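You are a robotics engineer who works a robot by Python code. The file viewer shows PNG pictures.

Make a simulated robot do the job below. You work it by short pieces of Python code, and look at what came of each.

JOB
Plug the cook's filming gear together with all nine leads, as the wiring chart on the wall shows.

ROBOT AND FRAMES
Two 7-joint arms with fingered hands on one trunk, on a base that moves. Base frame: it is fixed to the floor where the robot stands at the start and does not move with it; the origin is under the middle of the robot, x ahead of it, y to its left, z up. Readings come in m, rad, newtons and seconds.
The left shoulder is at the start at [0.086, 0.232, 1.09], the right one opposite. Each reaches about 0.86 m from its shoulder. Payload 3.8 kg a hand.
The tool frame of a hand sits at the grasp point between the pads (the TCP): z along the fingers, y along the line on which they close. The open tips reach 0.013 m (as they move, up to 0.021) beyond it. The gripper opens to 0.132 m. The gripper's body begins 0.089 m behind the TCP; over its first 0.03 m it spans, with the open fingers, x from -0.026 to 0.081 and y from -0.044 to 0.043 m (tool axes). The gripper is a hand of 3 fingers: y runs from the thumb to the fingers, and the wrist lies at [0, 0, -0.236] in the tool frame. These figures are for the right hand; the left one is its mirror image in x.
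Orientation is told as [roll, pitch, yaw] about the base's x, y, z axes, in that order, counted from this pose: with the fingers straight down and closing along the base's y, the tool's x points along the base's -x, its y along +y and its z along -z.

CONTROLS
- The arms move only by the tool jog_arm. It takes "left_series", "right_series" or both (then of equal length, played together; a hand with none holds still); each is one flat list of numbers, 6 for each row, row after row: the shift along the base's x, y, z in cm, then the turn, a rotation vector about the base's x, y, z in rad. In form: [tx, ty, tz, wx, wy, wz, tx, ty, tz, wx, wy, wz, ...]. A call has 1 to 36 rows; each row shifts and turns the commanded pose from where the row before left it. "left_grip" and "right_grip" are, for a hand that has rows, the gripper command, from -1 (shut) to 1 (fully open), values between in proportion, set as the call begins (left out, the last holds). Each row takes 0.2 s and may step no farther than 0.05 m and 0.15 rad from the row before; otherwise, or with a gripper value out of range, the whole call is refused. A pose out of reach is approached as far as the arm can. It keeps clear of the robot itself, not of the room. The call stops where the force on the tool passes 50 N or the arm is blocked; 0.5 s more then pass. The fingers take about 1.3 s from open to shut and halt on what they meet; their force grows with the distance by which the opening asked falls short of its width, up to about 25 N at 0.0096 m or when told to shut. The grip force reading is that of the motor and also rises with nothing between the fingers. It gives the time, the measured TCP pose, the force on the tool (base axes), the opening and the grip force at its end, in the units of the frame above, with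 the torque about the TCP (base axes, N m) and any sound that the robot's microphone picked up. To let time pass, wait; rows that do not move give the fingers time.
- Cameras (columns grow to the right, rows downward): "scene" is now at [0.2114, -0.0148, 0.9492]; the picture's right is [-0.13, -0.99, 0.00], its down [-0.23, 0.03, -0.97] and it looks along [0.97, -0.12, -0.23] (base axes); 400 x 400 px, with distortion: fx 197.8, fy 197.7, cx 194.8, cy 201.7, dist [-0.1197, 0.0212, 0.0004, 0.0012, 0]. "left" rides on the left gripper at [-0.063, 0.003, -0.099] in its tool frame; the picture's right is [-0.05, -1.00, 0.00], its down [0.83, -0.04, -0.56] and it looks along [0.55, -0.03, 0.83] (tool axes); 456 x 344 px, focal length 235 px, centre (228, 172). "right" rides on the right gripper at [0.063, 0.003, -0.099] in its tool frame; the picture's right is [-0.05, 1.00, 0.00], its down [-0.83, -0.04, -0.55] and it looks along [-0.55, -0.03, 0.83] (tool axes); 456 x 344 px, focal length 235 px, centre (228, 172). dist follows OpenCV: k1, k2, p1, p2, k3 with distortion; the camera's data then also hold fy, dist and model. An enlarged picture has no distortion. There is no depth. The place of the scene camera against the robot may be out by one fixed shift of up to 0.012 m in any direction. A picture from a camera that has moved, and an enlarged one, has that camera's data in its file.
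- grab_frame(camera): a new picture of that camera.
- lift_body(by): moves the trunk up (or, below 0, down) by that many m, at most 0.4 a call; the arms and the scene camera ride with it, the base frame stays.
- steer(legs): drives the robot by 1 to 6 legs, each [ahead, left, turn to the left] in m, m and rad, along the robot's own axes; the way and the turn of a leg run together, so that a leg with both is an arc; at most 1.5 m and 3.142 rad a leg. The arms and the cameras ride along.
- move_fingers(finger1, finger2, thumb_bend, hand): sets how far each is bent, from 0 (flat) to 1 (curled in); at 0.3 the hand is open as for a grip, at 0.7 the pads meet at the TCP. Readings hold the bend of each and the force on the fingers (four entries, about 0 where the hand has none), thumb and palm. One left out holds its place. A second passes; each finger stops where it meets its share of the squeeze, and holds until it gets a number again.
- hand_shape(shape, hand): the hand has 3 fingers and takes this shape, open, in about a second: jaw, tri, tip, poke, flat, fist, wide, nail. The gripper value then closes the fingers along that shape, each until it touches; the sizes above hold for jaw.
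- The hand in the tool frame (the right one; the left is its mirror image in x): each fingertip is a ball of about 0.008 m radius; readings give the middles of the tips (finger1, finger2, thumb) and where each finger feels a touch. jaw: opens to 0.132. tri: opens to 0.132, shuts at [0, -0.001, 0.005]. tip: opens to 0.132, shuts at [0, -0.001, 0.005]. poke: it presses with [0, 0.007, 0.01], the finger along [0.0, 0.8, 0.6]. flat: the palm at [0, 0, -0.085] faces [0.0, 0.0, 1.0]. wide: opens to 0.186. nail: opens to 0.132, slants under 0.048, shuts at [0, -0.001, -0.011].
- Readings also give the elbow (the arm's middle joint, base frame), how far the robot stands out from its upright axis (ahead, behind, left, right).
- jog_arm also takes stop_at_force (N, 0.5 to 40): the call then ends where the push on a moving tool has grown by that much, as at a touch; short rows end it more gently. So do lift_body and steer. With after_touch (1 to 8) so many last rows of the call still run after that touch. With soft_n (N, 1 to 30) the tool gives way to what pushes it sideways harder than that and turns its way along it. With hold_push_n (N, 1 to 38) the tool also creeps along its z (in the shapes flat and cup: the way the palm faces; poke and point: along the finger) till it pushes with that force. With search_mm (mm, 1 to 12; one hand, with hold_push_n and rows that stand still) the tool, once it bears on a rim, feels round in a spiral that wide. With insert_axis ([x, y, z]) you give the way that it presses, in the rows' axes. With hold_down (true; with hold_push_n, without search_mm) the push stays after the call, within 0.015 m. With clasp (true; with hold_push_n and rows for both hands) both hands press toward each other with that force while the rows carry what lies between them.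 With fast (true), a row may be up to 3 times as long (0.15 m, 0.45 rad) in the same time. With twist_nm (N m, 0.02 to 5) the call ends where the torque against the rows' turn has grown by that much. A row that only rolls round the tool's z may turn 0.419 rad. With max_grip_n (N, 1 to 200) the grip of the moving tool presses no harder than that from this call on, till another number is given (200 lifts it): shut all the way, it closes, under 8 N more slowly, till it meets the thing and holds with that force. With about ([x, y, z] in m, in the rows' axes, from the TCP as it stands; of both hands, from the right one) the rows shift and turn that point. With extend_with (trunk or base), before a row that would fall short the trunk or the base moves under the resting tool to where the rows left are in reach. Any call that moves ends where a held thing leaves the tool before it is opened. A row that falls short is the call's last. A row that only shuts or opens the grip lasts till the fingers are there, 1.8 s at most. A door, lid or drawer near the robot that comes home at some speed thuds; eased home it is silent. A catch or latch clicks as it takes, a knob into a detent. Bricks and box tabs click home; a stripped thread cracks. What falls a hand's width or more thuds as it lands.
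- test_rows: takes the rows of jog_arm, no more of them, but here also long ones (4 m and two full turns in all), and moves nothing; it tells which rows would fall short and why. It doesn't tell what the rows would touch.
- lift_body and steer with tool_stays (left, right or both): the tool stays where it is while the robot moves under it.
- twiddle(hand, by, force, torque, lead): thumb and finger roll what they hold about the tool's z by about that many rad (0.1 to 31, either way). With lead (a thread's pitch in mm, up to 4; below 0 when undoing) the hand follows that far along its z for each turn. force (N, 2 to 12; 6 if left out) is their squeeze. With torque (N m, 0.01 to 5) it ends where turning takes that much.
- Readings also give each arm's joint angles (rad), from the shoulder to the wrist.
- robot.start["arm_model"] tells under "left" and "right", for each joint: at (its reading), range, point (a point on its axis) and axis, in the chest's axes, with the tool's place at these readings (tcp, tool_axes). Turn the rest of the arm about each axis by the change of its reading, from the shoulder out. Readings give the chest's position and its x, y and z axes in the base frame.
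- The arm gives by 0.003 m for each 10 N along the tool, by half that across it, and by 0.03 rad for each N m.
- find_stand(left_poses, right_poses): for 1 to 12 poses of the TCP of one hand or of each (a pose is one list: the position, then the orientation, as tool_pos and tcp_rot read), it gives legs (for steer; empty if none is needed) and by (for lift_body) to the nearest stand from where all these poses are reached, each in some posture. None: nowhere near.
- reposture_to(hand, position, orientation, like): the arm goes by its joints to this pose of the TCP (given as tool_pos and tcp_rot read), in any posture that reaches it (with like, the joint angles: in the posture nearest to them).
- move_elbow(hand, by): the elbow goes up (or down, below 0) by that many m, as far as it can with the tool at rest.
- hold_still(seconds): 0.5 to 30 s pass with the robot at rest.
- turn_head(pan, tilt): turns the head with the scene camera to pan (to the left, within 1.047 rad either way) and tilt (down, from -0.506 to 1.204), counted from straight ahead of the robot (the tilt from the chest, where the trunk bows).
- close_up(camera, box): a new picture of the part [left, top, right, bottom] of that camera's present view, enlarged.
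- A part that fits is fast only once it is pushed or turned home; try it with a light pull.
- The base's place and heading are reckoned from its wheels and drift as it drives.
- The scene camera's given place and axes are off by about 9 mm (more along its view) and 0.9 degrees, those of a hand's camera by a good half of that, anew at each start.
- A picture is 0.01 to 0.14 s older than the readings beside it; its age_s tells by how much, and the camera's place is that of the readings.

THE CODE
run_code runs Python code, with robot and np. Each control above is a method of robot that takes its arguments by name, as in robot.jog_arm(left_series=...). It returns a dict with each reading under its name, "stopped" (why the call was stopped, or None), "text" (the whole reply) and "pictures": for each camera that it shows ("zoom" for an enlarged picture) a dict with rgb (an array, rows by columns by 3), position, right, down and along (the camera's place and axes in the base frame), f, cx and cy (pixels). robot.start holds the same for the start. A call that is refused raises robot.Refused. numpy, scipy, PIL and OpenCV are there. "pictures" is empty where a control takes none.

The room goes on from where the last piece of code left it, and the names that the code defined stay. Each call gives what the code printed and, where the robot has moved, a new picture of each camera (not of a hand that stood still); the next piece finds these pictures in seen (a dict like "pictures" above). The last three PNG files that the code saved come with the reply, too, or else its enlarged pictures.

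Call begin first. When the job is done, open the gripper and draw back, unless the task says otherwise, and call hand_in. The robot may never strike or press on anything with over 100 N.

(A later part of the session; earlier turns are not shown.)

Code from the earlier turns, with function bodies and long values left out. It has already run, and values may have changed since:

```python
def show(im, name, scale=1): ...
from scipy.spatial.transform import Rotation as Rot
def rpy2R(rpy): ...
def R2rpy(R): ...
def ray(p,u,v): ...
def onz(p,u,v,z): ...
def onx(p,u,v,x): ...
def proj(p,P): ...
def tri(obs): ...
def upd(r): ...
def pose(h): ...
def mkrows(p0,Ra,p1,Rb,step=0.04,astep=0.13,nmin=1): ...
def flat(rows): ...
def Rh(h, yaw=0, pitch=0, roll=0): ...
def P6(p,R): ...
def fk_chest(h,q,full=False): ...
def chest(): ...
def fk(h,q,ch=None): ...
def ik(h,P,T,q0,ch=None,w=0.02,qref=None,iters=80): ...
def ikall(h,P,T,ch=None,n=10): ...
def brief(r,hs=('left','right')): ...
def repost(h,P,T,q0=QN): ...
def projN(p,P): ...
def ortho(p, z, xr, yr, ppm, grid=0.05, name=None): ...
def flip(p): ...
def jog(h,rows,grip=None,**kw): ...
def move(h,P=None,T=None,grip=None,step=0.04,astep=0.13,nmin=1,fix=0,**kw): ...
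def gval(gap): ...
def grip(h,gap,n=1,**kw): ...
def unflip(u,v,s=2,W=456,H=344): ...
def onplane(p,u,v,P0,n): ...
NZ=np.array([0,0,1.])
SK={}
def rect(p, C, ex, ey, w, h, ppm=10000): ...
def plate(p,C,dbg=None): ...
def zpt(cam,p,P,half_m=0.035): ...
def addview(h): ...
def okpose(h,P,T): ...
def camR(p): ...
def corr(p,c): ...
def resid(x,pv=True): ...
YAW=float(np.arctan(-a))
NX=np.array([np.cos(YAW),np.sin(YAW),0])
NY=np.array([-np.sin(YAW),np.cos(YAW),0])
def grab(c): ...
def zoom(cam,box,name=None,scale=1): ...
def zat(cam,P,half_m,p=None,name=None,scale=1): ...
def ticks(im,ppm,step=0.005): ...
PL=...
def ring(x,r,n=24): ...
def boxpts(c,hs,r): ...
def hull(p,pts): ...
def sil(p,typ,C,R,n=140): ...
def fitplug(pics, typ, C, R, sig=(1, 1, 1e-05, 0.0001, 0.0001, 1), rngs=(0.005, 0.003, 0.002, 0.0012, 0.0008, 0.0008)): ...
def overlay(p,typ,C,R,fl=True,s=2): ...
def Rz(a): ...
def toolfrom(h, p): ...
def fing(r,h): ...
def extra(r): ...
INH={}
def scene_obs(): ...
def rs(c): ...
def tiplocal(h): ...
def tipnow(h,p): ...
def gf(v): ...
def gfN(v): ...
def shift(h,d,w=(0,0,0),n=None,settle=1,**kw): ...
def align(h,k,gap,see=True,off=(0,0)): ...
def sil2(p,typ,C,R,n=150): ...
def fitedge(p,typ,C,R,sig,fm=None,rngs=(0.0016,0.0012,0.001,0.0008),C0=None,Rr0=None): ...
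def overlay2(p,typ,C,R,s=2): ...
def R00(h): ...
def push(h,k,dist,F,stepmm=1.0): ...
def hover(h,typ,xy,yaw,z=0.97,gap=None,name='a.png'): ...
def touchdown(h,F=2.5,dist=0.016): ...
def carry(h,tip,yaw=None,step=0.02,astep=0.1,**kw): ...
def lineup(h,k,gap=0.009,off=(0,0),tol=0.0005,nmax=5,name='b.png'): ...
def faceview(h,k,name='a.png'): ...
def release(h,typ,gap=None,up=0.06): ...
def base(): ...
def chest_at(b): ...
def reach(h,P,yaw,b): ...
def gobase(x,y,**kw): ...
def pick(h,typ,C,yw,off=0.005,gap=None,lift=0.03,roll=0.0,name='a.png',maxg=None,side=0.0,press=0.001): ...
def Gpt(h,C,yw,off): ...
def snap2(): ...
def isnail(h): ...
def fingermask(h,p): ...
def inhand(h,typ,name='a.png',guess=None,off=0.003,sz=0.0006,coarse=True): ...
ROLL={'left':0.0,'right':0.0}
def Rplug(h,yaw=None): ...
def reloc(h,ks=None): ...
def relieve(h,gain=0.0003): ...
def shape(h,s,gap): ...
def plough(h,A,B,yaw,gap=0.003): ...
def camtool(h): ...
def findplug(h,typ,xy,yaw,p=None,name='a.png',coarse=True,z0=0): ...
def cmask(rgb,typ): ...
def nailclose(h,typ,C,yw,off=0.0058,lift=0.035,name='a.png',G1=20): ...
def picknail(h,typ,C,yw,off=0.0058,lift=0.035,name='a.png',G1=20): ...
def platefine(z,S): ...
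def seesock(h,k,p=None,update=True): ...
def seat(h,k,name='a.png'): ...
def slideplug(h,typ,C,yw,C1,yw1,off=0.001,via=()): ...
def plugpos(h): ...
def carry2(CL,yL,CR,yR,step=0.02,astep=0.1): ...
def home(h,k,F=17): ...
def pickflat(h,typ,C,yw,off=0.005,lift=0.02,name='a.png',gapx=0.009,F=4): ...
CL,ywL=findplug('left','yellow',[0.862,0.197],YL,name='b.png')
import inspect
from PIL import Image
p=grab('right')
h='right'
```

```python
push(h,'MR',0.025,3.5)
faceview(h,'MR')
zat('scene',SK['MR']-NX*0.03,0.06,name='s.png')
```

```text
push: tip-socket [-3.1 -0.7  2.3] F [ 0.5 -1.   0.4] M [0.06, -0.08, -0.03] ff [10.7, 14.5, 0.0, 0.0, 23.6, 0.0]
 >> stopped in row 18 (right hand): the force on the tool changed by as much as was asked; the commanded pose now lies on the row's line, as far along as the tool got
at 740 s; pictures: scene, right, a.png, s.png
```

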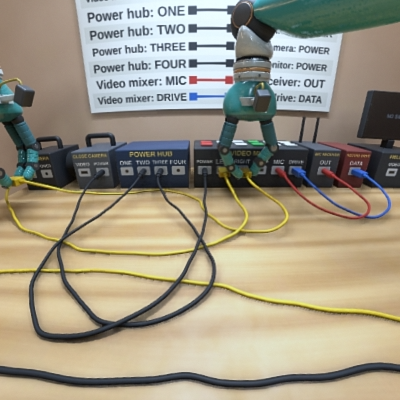

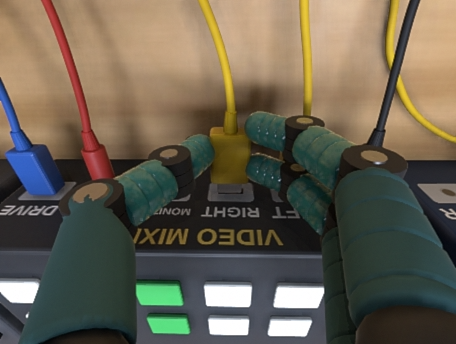

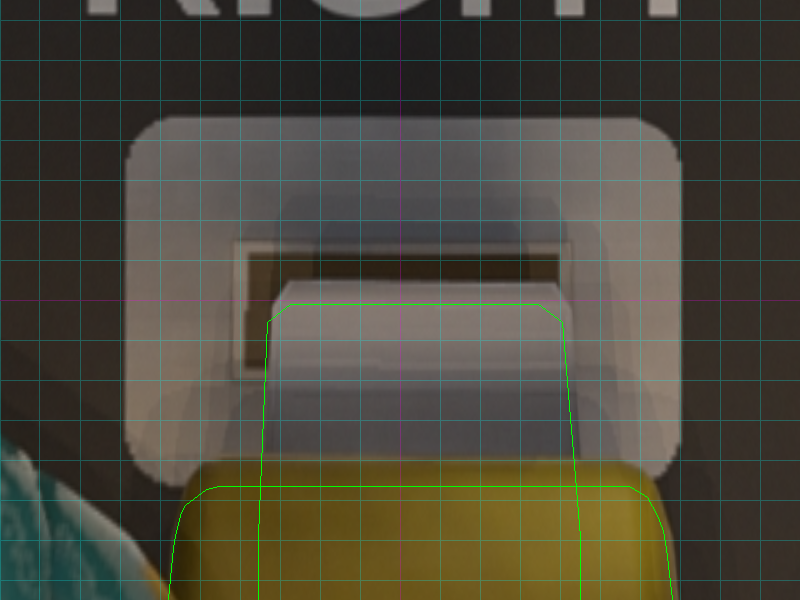

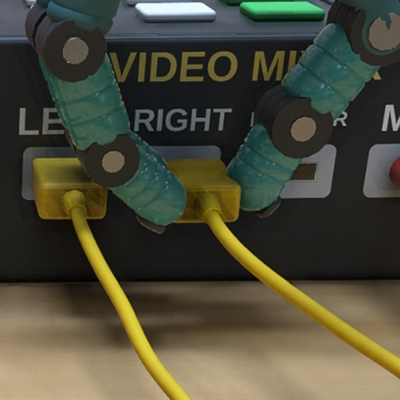

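```python
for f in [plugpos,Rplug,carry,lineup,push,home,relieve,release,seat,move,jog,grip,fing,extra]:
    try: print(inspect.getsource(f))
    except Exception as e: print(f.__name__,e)
shift(h,-NX*0.05)
inhand(h,'yellow',guess=INH[h][1:],coarse=False,off=0.005)
```

```text
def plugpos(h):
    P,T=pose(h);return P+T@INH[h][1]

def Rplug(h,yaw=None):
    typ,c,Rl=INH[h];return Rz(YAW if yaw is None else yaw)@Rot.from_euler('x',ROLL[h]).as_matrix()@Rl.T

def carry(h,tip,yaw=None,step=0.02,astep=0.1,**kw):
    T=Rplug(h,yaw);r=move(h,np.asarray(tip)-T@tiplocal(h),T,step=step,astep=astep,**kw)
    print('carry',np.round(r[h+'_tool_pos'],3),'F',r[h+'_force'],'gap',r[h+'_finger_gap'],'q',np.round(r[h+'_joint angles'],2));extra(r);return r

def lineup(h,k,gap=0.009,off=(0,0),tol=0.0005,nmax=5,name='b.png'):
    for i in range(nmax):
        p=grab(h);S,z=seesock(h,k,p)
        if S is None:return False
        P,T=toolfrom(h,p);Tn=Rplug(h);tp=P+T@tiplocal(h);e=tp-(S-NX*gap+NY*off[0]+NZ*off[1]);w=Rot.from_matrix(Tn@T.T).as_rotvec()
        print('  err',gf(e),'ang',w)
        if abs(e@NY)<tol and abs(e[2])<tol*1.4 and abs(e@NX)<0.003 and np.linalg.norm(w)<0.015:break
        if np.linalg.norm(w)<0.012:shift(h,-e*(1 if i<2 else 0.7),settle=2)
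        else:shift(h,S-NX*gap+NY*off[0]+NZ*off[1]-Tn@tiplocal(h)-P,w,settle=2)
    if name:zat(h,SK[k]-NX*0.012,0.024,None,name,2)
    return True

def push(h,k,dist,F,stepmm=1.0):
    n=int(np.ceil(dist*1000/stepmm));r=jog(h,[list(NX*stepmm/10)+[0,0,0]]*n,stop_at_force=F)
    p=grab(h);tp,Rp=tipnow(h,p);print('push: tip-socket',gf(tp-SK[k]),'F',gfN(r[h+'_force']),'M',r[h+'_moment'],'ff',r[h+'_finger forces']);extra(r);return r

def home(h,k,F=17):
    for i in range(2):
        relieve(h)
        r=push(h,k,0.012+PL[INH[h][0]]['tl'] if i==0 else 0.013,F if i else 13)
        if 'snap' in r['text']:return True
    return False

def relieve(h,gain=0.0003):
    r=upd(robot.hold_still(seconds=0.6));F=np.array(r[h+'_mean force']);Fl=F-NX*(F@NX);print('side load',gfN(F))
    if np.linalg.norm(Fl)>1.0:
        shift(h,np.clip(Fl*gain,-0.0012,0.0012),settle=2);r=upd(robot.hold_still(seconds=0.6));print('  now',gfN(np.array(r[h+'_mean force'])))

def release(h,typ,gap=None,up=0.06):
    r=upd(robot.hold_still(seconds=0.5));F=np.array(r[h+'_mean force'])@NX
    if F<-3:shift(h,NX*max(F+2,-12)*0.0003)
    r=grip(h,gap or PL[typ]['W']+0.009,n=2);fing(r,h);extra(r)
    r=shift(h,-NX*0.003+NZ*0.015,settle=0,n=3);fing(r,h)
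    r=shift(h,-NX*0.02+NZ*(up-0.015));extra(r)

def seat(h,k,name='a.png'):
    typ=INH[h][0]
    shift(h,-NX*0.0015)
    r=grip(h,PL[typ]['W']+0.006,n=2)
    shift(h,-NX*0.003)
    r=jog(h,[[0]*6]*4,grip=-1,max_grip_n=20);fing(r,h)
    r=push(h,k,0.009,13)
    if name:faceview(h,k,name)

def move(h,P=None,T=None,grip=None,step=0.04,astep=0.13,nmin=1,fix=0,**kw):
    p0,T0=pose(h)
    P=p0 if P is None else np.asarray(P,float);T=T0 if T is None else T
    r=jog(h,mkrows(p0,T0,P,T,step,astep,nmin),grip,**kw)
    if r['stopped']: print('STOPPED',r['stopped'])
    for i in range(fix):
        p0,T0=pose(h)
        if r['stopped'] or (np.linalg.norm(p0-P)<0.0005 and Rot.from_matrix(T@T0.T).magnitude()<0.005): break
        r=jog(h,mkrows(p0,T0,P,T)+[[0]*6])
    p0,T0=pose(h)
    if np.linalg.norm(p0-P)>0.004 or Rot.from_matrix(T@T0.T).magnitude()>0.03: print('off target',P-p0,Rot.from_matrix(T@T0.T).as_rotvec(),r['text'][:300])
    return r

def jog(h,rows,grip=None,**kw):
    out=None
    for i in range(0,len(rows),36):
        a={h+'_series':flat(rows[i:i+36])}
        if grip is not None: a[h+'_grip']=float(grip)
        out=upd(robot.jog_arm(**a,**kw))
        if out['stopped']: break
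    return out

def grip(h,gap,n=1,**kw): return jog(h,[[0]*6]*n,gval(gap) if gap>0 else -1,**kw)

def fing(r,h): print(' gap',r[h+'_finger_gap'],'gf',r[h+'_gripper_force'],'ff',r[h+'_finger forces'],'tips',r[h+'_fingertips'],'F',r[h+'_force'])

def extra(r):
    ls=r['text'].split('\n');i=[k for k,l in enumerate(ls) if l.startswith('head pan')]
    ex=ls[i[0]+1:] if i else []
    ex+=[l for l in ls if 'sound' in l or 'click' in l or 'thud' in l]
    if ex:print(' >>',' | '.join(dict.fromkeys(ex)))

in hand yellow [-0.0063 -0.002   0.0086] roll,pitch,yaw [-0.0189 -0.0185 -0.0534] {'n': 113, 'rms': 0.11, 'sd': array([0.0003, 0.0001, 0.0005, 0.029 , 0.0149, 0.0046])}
at 741 s; pictures: scene, right, a.png
```

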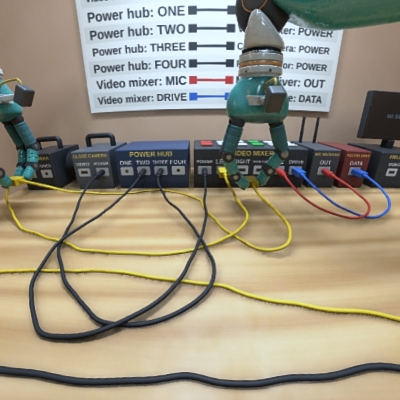

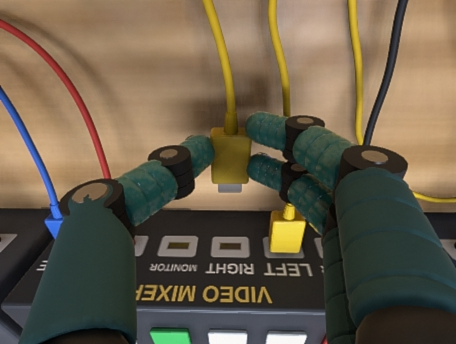

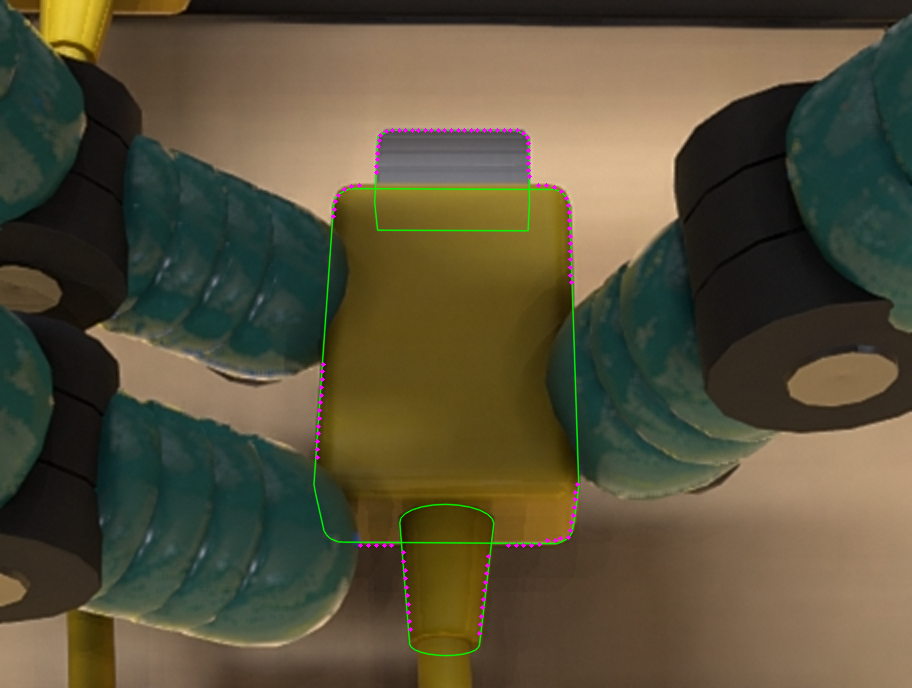

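```python
TILT={'left':np.zeros(3),'right':np.zeros(3)}
def Rplug(h,yaw=None):
    typ,c,Rl=INH[h];return Rz(YAW if yaw is None else yaw)@Rot.from_rotvec(TILT[h]).as_matrix()@Rot.from_euler('x',ROLL[h]).as_matrix()@Rl.T
print(PL['yellow'])
TILT[h]=np.array([0.035,0.05,0.08])
carry(h,SK['MR']-NX*0.027)
lineup(h,'MR',gap=0.017)
r=push(h,'MR',0.015,3.5)
faceview(h,'MR')
zat('scene',SK['MR']-NX*0.03,0.06,name='s.png')
```

```text
{'W': 0.021, 'H': 0.011, 'tl': 0.009, 'tw': 0.014, 'th': 0.0045, 'rd': False, 'body': array([[-0.0123, -0.01  , -0.0043],
       [-0.0145, -0.0096, -0.0048],
       [-0.0149, -0.0091, -0.0044],
       ...,
       [ 0.0118,  0.0089,  0.0039],
       [ 0.0134,  0.0073,  0.0039],
       [ 0.0134,  0.0089,  0.0023]], shape=(1248, 3)), 'tip': array([[ 0.015 , -0.007 , -0.0022],
       [ 0.015 , -0.007 ,  0.0022],
       [ 0.015 ,  0.007 , -0.0022],
       [ 0.015 ,  0.007 ,  0.0022],
       [ 0.0225, -0.007 , -0.0022],
       [ 0.0225, -0.007 ,  0.0022],
       [ 0.0225,  0.007 , -0.0022],
       [ 0.0225,  0.007 ,  0.0022],
       [ 0.024 , -0.006 , -0.0012],
       [ 0.024 , -0.006 ,  0.0012],
       [ 0.024 ,  0.006 , -0.0012],
       [ 0.024 ,  0.006 ,  0.0012],
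       [ 0.024 , -0.006 , -0.0012],
       [ 0.024 , -0.006 ,  0.0012],
       [ 0.024 ,  0.006 , -0.0012],
       [ 0.024 ,  0.006 ,  0.0012]]), 'rel': array([[-0.015 ,  0.0038,  0.    ],
       [-0.015 ,  0.0037,  0.001 ],
       [-0.015 ,  0.0033,  0.0019],
       [-0.015 ,  0.0027,  0.0027],
       [-0.015 ,  0.0019,  0.0033],
       [-0.015 ,  0.001 ,  0.0037],
       [-0.015 ,  0.    ,  0.0038],
       [-0.015 , -0.001 ,  0.0037],
       [-0.015 , -0.0019,  0.0033],
       [-0.015 , -0.0027,  0.0027],
       [-0.015 , -0.0033,  0.0019],
       [-0.015 , -0.0037,  0.001 ],
       [-0.015 , -0.0038,  0.    ],
       [-0.015 , -0.0037, -0.001 ],
       [-0.015 , -0.0033, -0.0019],
       [-0.015 , -0.0027, -0.0027],
       [-0.015 , -0.0019, -0.0033],
       [-0.015 , -0.001 , -0.0037],
       [-0.015 , -0.    , -0.0038],
       [-0.015 ,  0.001 , -0.0037],
       [-0.015 ,  0.0019, -0.0033],
       [-0.015 ,  0.0027, -0.0027],
       [-0.015 ,  0.0033, -0.0019],
       [-0.015 ,  0.0037, -0.001 ],
       [-0.025 ,  0.0027,  0.    ],
       [-0.025 ,  0.0026,  0.0007],
       [-0.025 ,  0.0023,  0.0013],
       [-0.025 ,  0.0019,  0.0019],
       [-0.025 ,  0.0014,  0.0023],
       [-0.025 ,  0.0007,  0.0026],
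       [-0.025 ,  0.    ,  0.0027],
       [-0.025 , -0.0007,  0.0026],
       [-0.025 , -0.0013,  0.0023],
       [-0.025 , -0.0019,  0.0019],
       [-0.025 , -0.0023,  0.0013],
       [-0.025 , -0.0026,  0.0007],
       [-0.025 , -0.0027,  0.    ],
       [-0.025 , -0.0026, -0.0007],
       [-0.025 , -0.0023, -0.0013],
       [-0.025 , -0.0019, -0.0019],
       [-0.025 , -0.0014, -0.0023],
       [-0.025 , -0.0007, -0.0026],
       [-0.025 , -0.    , -0.0027],
       [-0.025 ,  0.0007, -0.0026],
       [-0.025 ,  0.0014, -0.0023],
       [-0.025 ,  0.0019, -0.0019],
       [-0.025 ,  0.0023, -0.0014],
       [-0.025 ,  0.0026, -0.0007]])}
carry [ 0.886 -0.193  0.948] F [0.0, -0.2, 0.5] gap 0.0155 q [ 1.56  0.62 -1.16  1.1   1.57 -1.62 -0.92]
socket MR shift [-0.5  1. ] w 27.77 h 18.48 w0 27.63 dz 0.5
  err [-10.    0.3  -1.2] ang [-0.0088  0.0029 -0.0009]
socket MR shift [ 0.8 -1.8] w 27.69 h 18.41 w0 27.63 dz 0.2
  err [0.5 0.1 0.7] ang [-0.005   0.0068  0.0012]
socket MR shift [0.2 1. ] w 28.09 h 18.68 w0 27.66 dz 1.4
  err [ 0.1 -0.9  0.1] ang [-0.0036  0.0067  0.0029]
socket MR shift [ 0.1 -0.5] w 27.71 h 18.44 w0 27.67 dz 0.2
  err [-0.2 -0.4 -0.3] ang [-0.0058  0.0065  0.0023]
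push: tip-socket [-0.6  1.3 -1.9] F [-0.3 -0.4 -0.5] M [0.01, -0.01, 0.01] ff [9.4, 8.7, 0.0, 0.1, 18.1, 0.0]
at 748 s; pictures: scene, right, b.png, a.png, s.png
```

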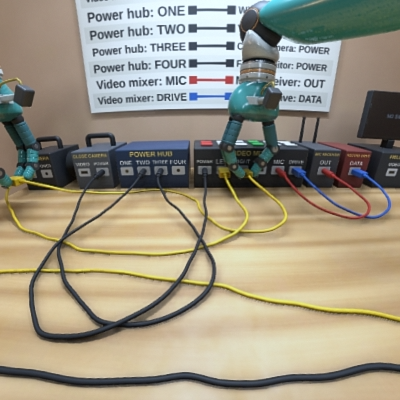

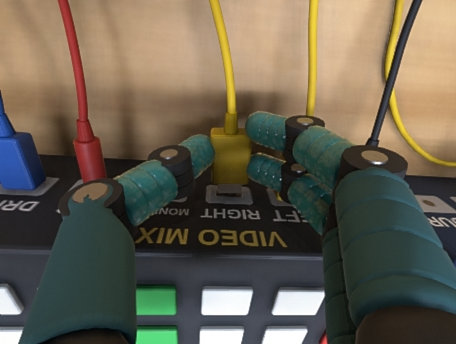

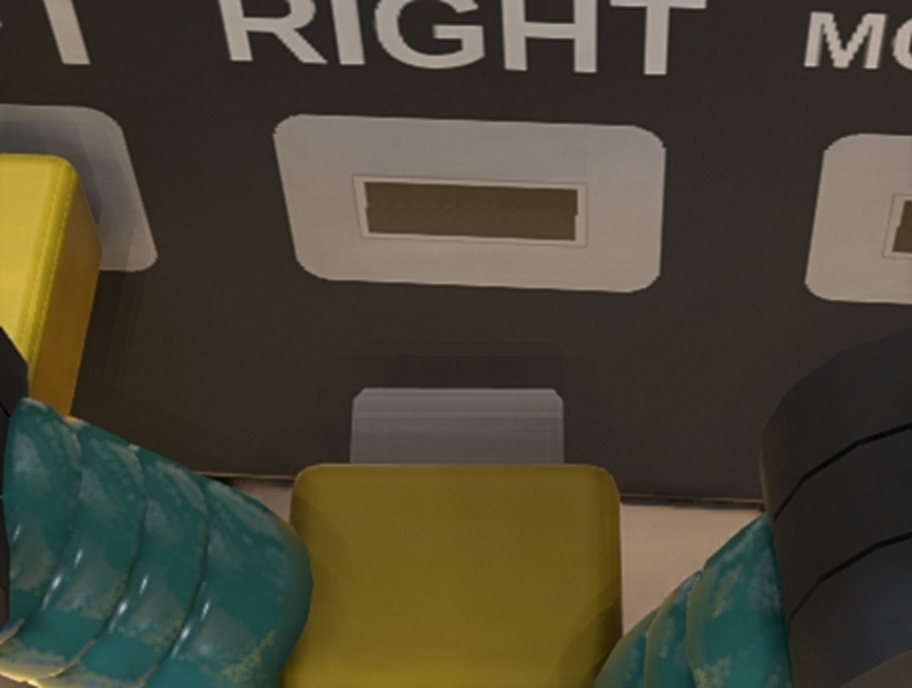

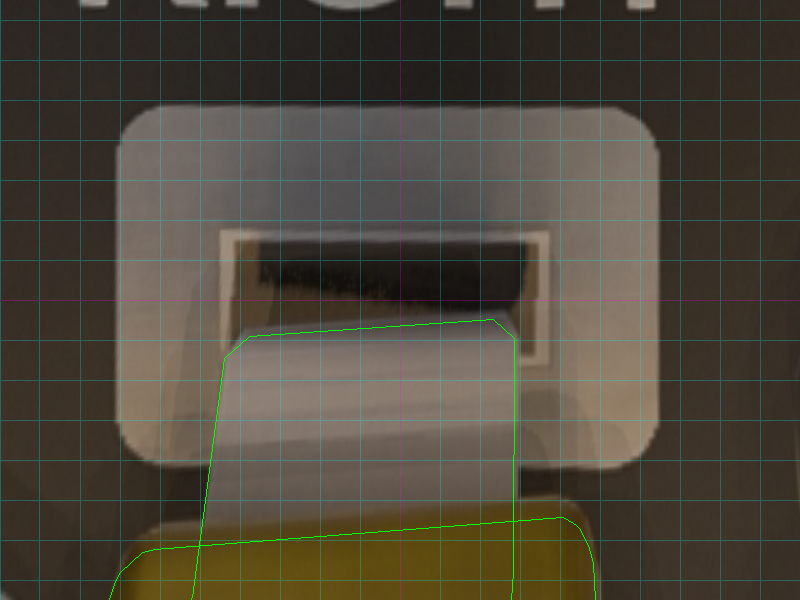

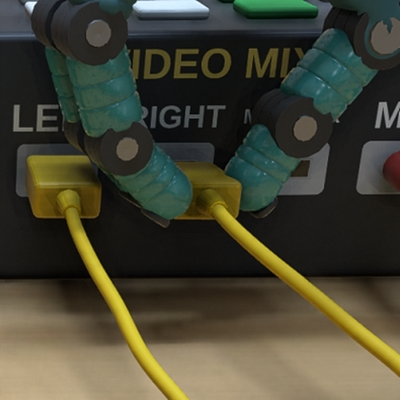

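```python
shift(h,-NX*0.001+NZ*0.002-NY*0.0007,settle=2)
p=grab(h);tp,Rp=tipnow(h,p);print(gf(tp-SK['MR']))
faceview(h,'MR')
```

```text
[-3.6 -1.7  1.5]
at 748 s; pictures: scene, a.png
```

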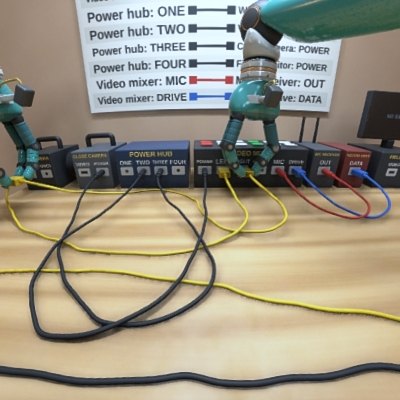

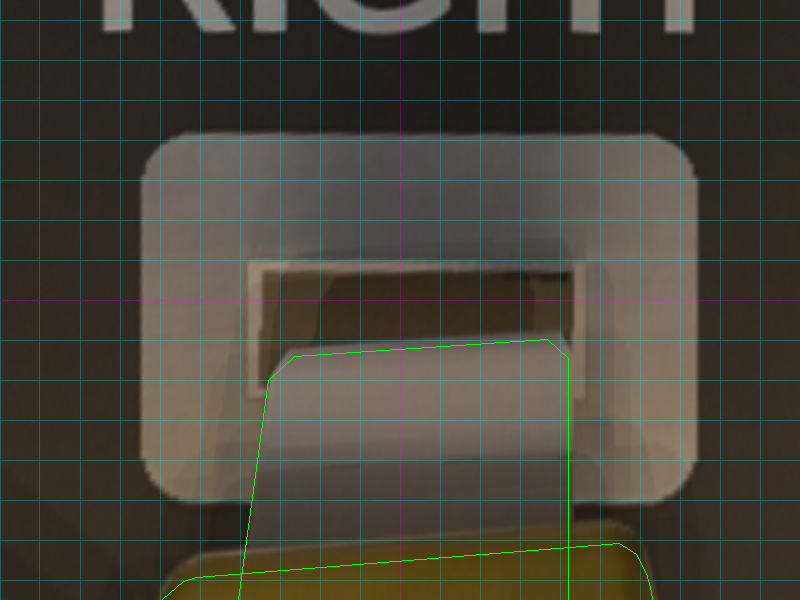

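```python
shift(h,-NZ*0.0019,settle=2)
r=push(h,'MR',0.008,3.5)
faceview(h,'MR')
zat('scene',SK['MR']-NX*0.03,0.06,name='s.png')
```

```text
push: tip-socket [ 0.3  1.2 -0.4] F [-0.5  0.9 -0.3] M [0.01, 0.01, 0.03] ff [12.1, 11.4, 0.0, 0.0, 22.5, 0.0]
 >> stopped in row 7 (right hand): the force on the tool changed by as much as was asked; the commanded pose now lies on the row's line, as far along as the tool got
at 751 s; pictures: scene, right, a.png, s.png
```

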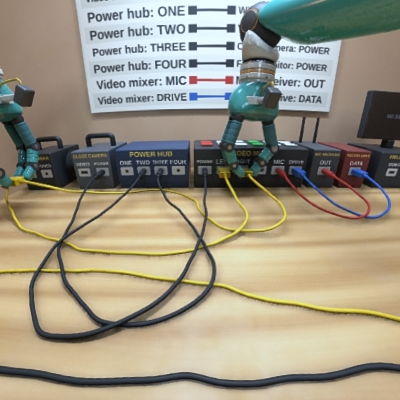

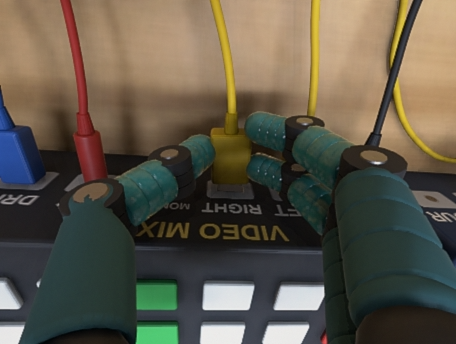

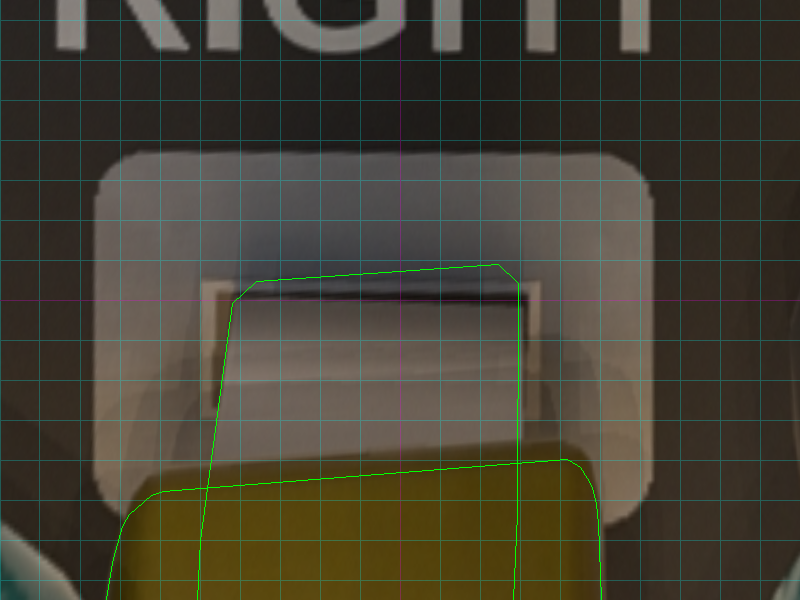

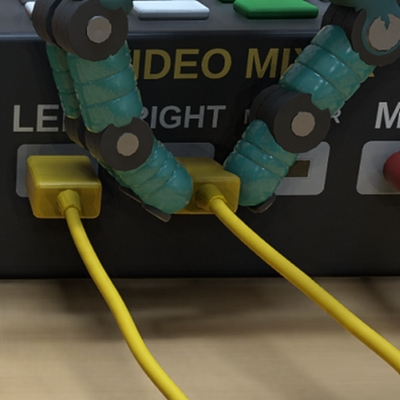

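```python
P,T=pose(h)
w=Rz(YAW)@(-np.array([0.02,0.03,0.055]))
ab=T@tiplocal(h)
rows=[list(NX*0.03)+list(w/5)]*5
r=jog(h,rows,about=list(map(float,ab)),stop_at_force=6);fing(r,h);extra(r)
TILT[h]=np.zeros(3)
ok=home(h,'MR');print(ok)
faceview(h,'MR')
zat('scene',SK['MR']-NX*0.03,0.06,name='s.png')
```

```text
gap 0.0152 gf 25.6 ff [13.2, 11.8, 0.1, 0.0, 22.5, 0.0] tips [[0.0123, 0.0137, 0.0042], [-0.0121, 0.0143, 0.005], [-0.0005, -0.0164, 0.0043]] F [-2.2, 1.1, 0.7]
side load [-2.9  1.   0.3]
  now [-2.8  0.6  0.6]
push: tip-socket [ 8.9  0.6 -0.3] F [-5.  -0.6  1.2] M [0.02, 0.01, 0.02] ff [12.9, 16.4, 0.0, 0.1, 24.2, 0.1]
 >> heard: snap | stopped in row 15 (right hand): the force on the tool changed by as much as was asked; the commanded pose now lies on the row's line, as far along as the tool got
True
at 757 s; pictures: scene, right, a.png, s.png
```

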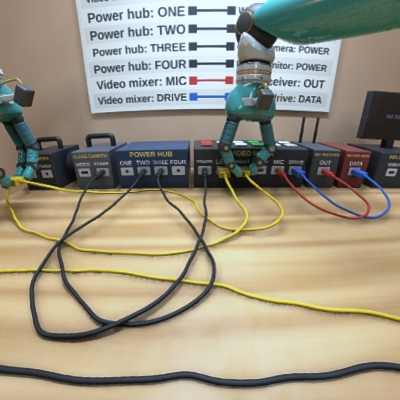

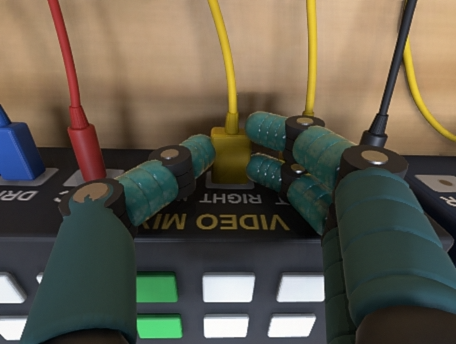

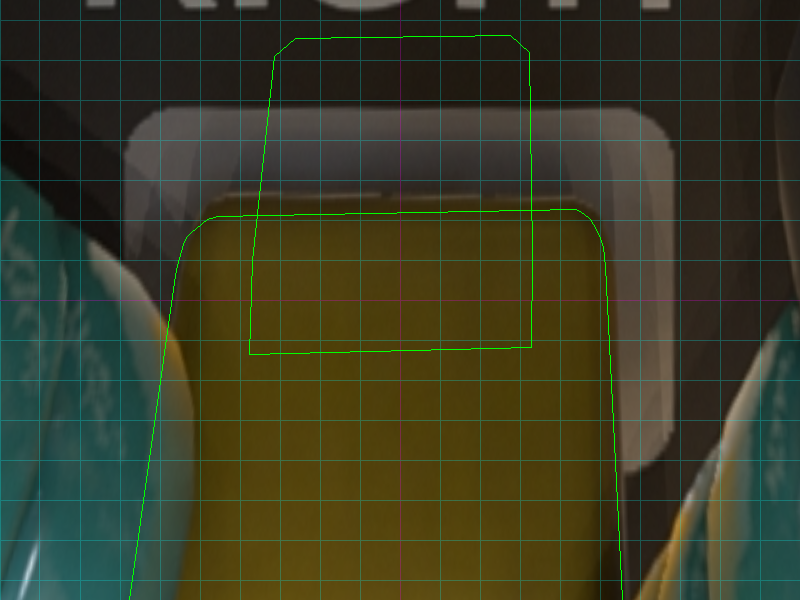

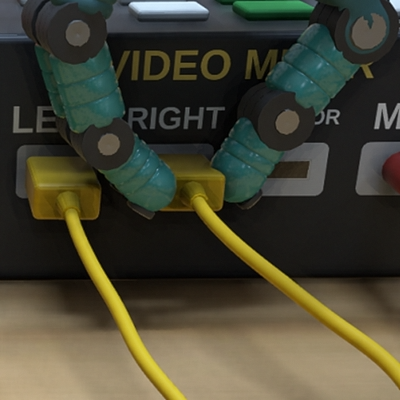

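```python
release(h,'yellow',gap=0.023)
faceview(h,'MR',name='c.png')
r=move('right',[0.72,-0.33,1.04],Rh('right',YAW))
h='left'
carry2 if False else None
Pc=plugpos(h);print(Pc)
carry(h,[0.82,0.19,0.96],yaw=0.9)
carry(h,SK['CV']-NX*0.075+NZ*0.012)
reloc(h)
inhand(h,'yellow',guess=INH[h][1:],coarse=False,off=0.006)
p=grab('scene'); Image.fromarray(p['rgb']).resize((1000,1000),Image.BICUBIC).save('s.png')
```

```text
gap 0.021 gf 0.0 ff [0.1, 7.5, 0.0, 0.1, 0.1, 0.0] tips [[0.012, 0.0183, 0.0056], [-0.0119, 0.017, 0.0039], [0.0004, -0.02, 0.0041]] F [-1.4, -2.5, 1.7]
 gap 0.0228 gf 0.0 ff [0.0, 0.1, 0.1, 0.1, 0.0, 0.1] tips [[0.0124, 0.0194, 0.0058], [-0.0124, 0.0206, 0.0048], [0.0004, -0.02, 0.0041]] F [-0.7, 0.9, 0.5]
[0.8104 0.2114 0.9598]
carry [0.801 0.166 0.968] F [-0.1, -0.6, -1.3] gap 0.0163 q [ 1.33  1.09 -0.98  1.61  1.54 -1.66  0.05]
carry [0.817 0.14  0.959] F [-0.4, 0.7, -1.0] gap 0.0163 q [ 1.38  1.   -1.04  1.52  1.53 -1.66 -0.76]
reloc [('CV', [2.5, -0.2])]
in hand yellow [0.006  0.0007 0.0082] roll,pitch,yaw [ 0.0266 -0.0015 -0.0088] {'n': 100, 'rms': 0.09, 'sd': array([0.0003, 0.0001, 0.0005, 0.0245, 0.0127, 0.0047])}
at 768 s; pictures: scene, right, left, c.png, a.png, s.png
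```

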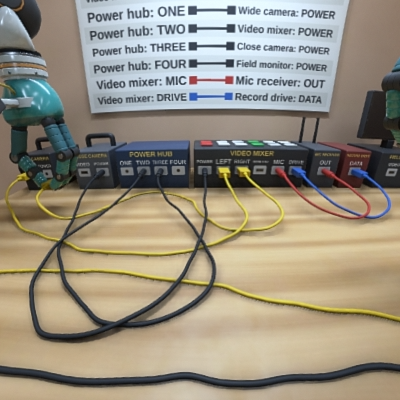

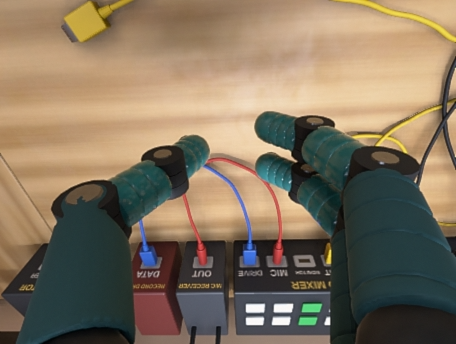

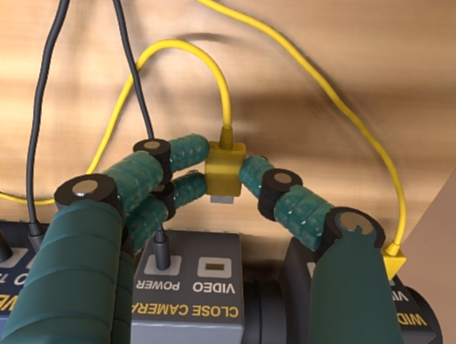

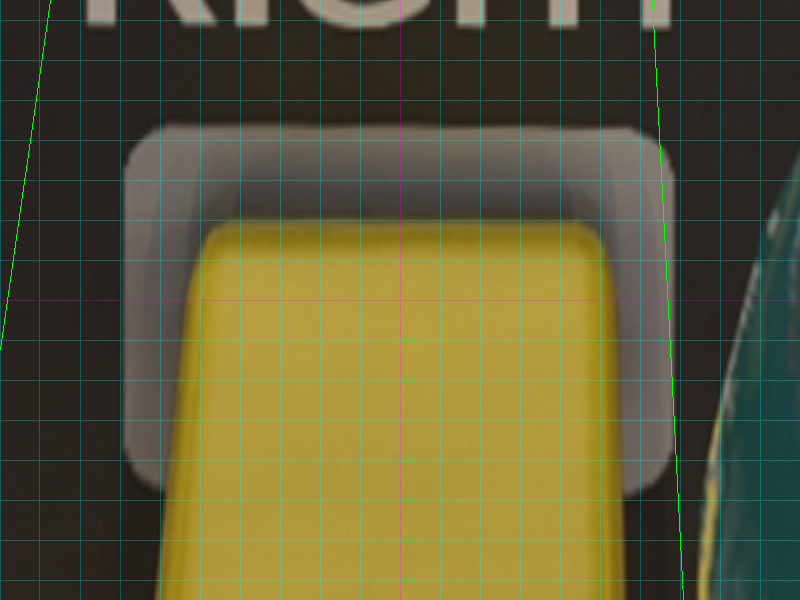

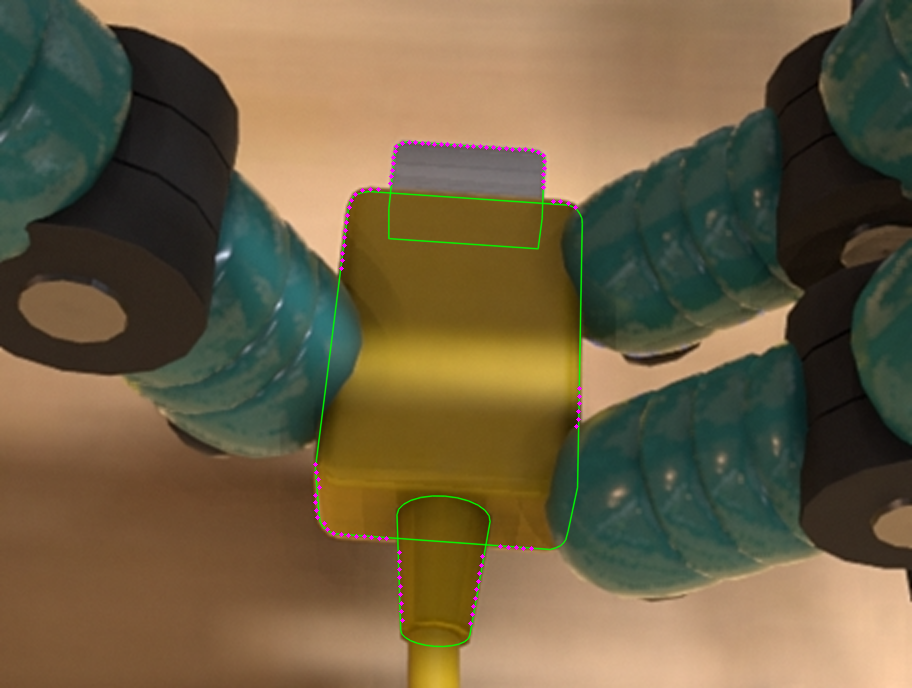

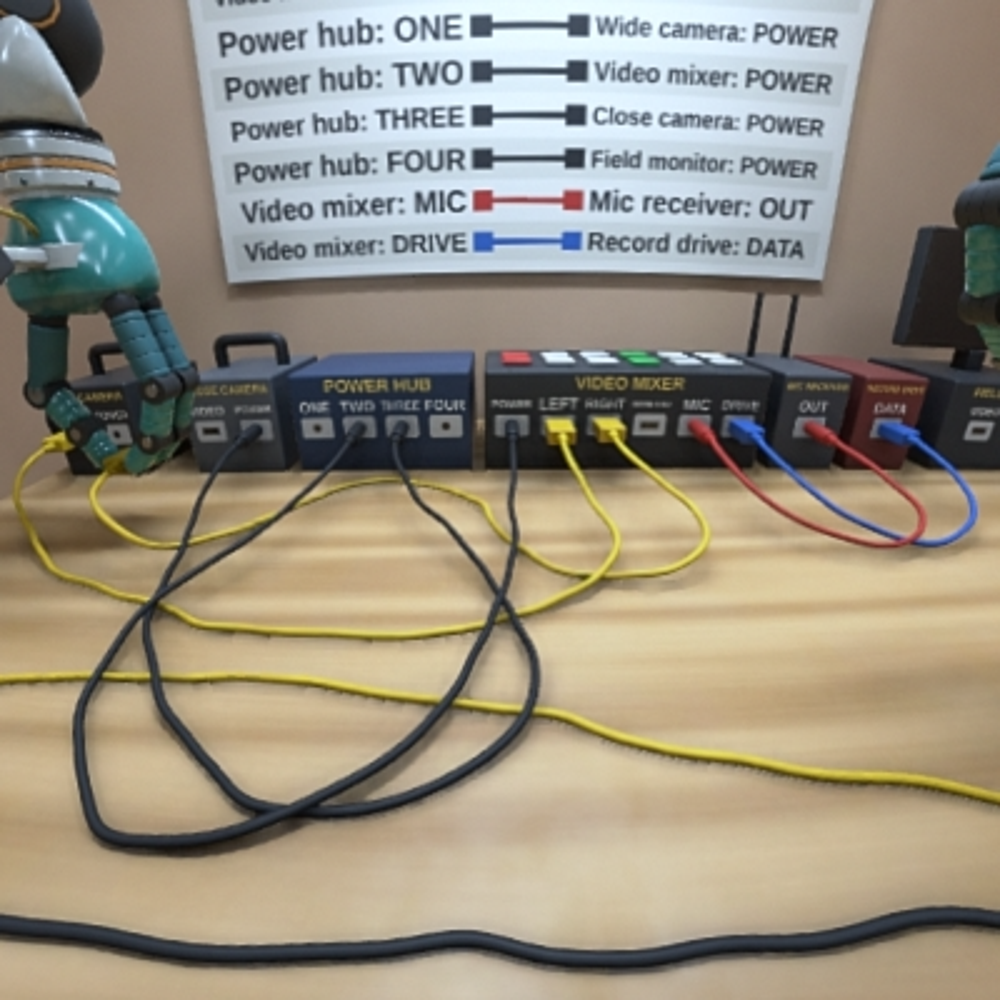

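```python
carry(h,SK['CV']-NX*0.027)
lineup(h,'CV',gap=0.016)
push(h,'CV',0.023,3.5)
faceview(h,'CV')
```

```text
carry [0.869 0.14  0.946] F [0.4, 0.9, 1.4] gap 0.0164 q [ 1.41  0.88 -1.05  1.26  1.49 -1.62 -0.92]
socket CV shift [-1.5  1. ] w 27.58 h 18.48 w0 27.62 dz -0.1
  err [-11.7  -0.7  -2.6] ang [ 0.0062 -0.0046  0.0068]
socket CV shift [ 1.2 -0.8] w 27.82 h 18.64 w0 27.63 dz 0.6
  err [-0.9  0.3  0.1] ang [ 0.0047 -0.0019  0.0055]
push: tip-socket [ 0.6  0.4 -0.2] F [-0.2  0.1 -0.4] M [0.01, 0.0, -0.02] ff [12.2, 11.9, 0.1, 0.1, 24.0, 0.0]
 >> stopped in row 20 (left hand): the force on the tool changed by as much as was asked; the commanded pose now lies on the row's line, as far along as the tool got
at 774 s; pictures: scene, left, b.png, a.png
```

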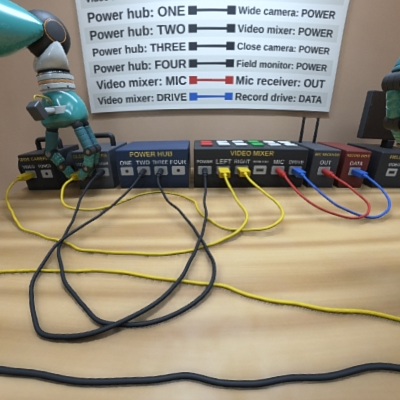

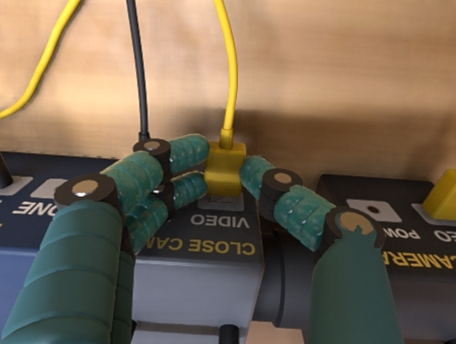

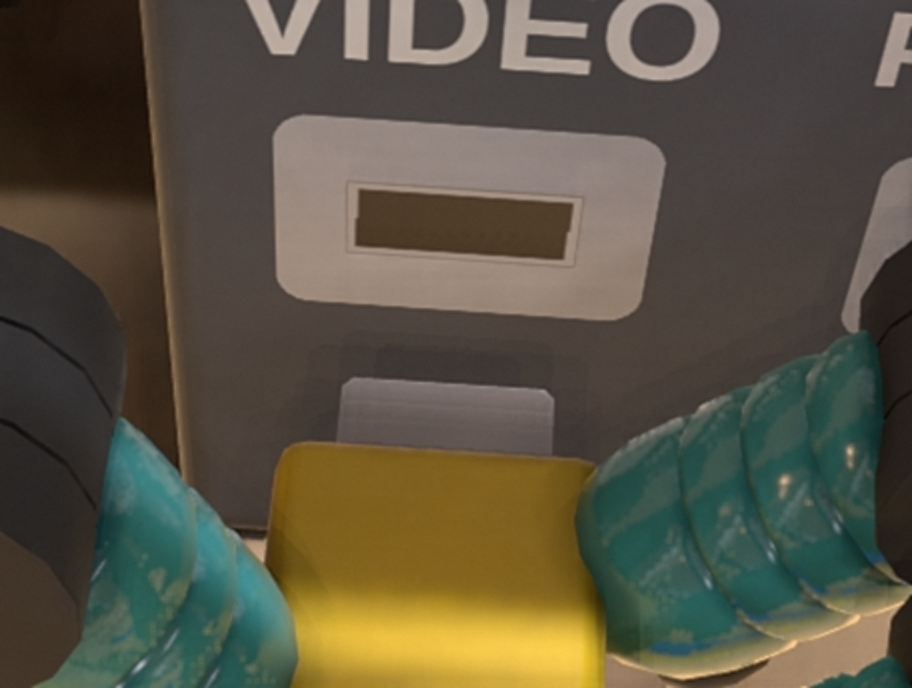

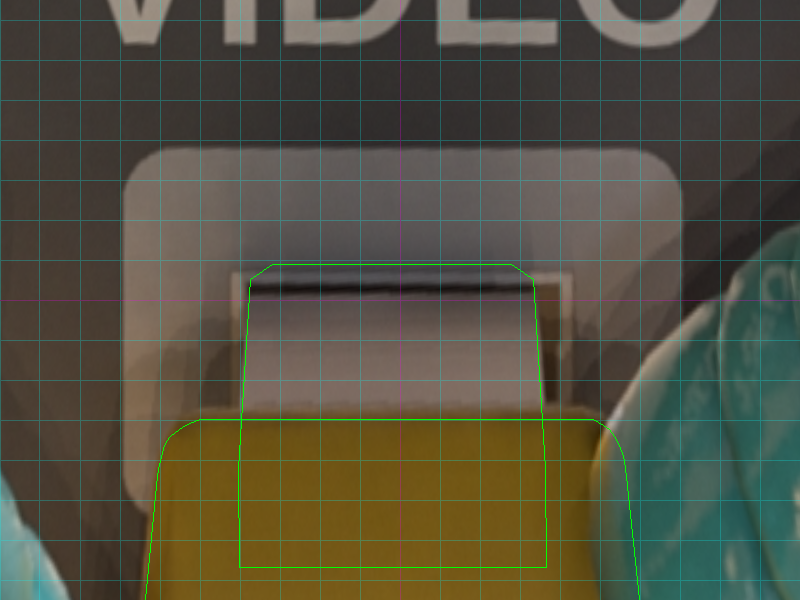

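```python
shift(h,-NY*0.0003,settle=1)
ok=home(h,'CV');print(ok)
faceview(h,'CV',name='b.png')
if ok:
    release(h,'yellow',gap=0.027)
    faceview(h,'CV')
```

```text
side load [-0.5 -0.3  0.2]
push: tip-socket [ 5.4  2.1 -0.4] F [-4.8 -0.4 -0.1] M [0.0, -0.09, -0.07] ff [12.1, 14.5, 0.0, 0.1, 24.2, 0.1]
 >> stopped in row 12 (left hand): the force on the tool changed by as much as was asked; the commanded pose now lies on the row's line, as far along as the tool got
side load [-3.8  0.1  0. ]
push: tip-socket [ 6.4 -0.2 -1.4] F [-8.   0.9  0.5] M [0.01, -0.13, -0.2] ff [12.0, 18.3, 0.0, 0.0, 24.2, 0.0]
 >> heard: snap | stopped in row 9 (left hand): the force on the tool changed by as much as was asked; the commanded pose now lies on the row's line, as far along as the tool got
True
 gap 0.0246 gf 0.0 ff [0.0, 1.7, 0.0, 0.0, 0.0, 0.2] tips [[-0.0123, 0.0187, 0.005], [0.0117, 0.0202, 0.0046], [-0.0004, -0.0209, 0.0039]] F [-1.3, 0.4, -0.3]
 gap 0.025 gf 0.1 ff [0.0, 0.0, 0.1, 0.1, 0.0, 0.0] tips [[-0.0119, 0.02, 0.0061], [0.0117, 0.0214, 0.0047], [-0.0004, -0.0209, 0.0039]] F [-1.1, -0.2, 0.1]
at 787 s; pictures: scene, left, b.png, a.png
```

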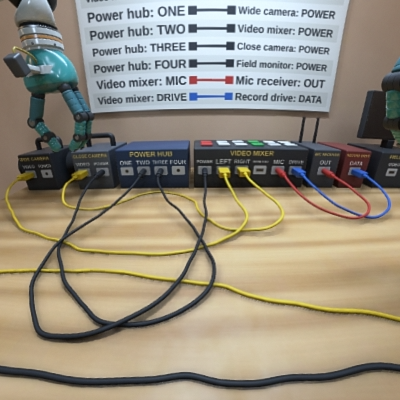

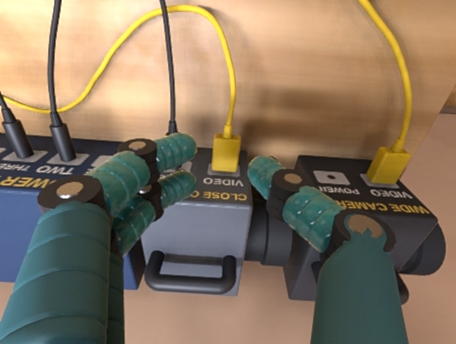

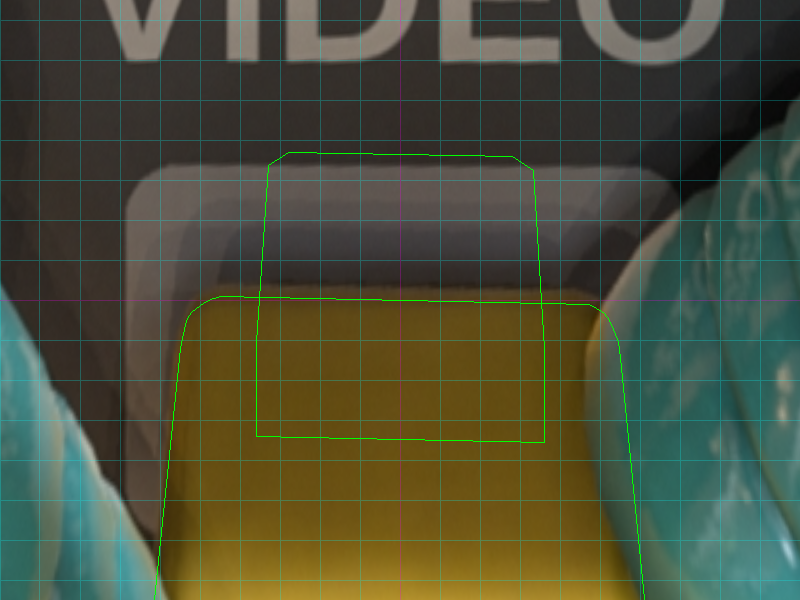

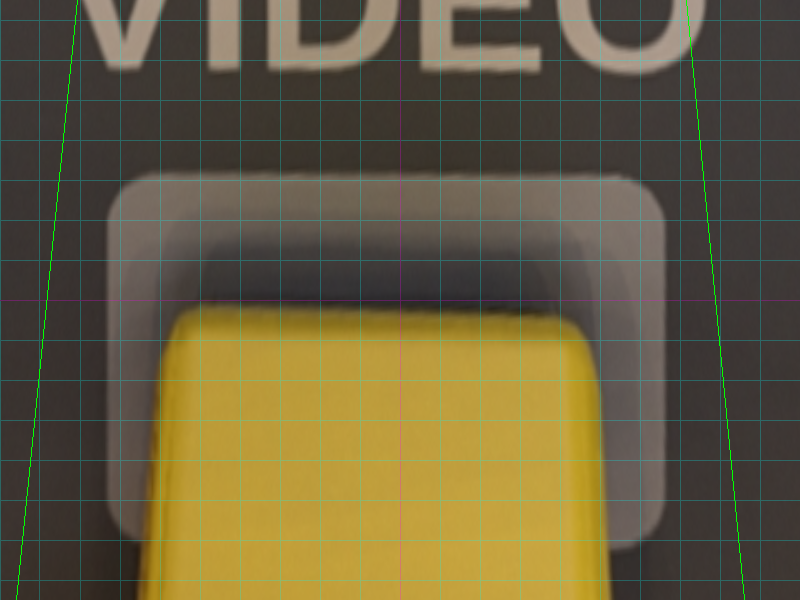

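```python
shift(h,NX*0.02-NZ*0.045)
r=shift(h,NX*0.000-NZ*0.015+NY*0.0008,stop_at_force=5);extra(r);fing(r,h)
r=jog(h,[[0]*6]*4,grip=-1,max_grip_n=25);fing(r,h)
relieve(h)
r=push(h,'CV',0.012,18)
faceview(h,'CV')
```

```text
gap 0.0273 gf 0.1 ff [0.0, 0.0, 0.0, 0.1, 0.0, 0.1] tips [[-0.0117, 0.0203, 0.0054], [0.0119, 0.0218, 0.0045], [-0.0005, -0.0229, 0.0036]] F [0.0, 0.0, -0.2]
 gap 0.0166 gf 25.4 ff [11.4, 11.5, 0.1, 0.0, 22.8, 0.0] tips [[-0.0119, 0.0144, 0.0053], [0.0124, 0.0156, 0.0054], [0.0003, -0.0169, 0.0029]] F [-0.8, -0.5, -0.1]
side load [-0.9 -0.2 -0.1]
push: tip-socket [ 5.2  0.1 -0.8] F [-6.6  0.4  1.7] M [0.0, -0.03, -0.07] ff [12.1, 13.1, 0.0, 0.0, 23.7, 0.0]
 >> stopped in row 10 (left hand): the force on the tool changed by as much as was asked; the commanded pose now lies on the row's line, as far along as the tool got
at 794 s; pictures: scene, left, a.png
```

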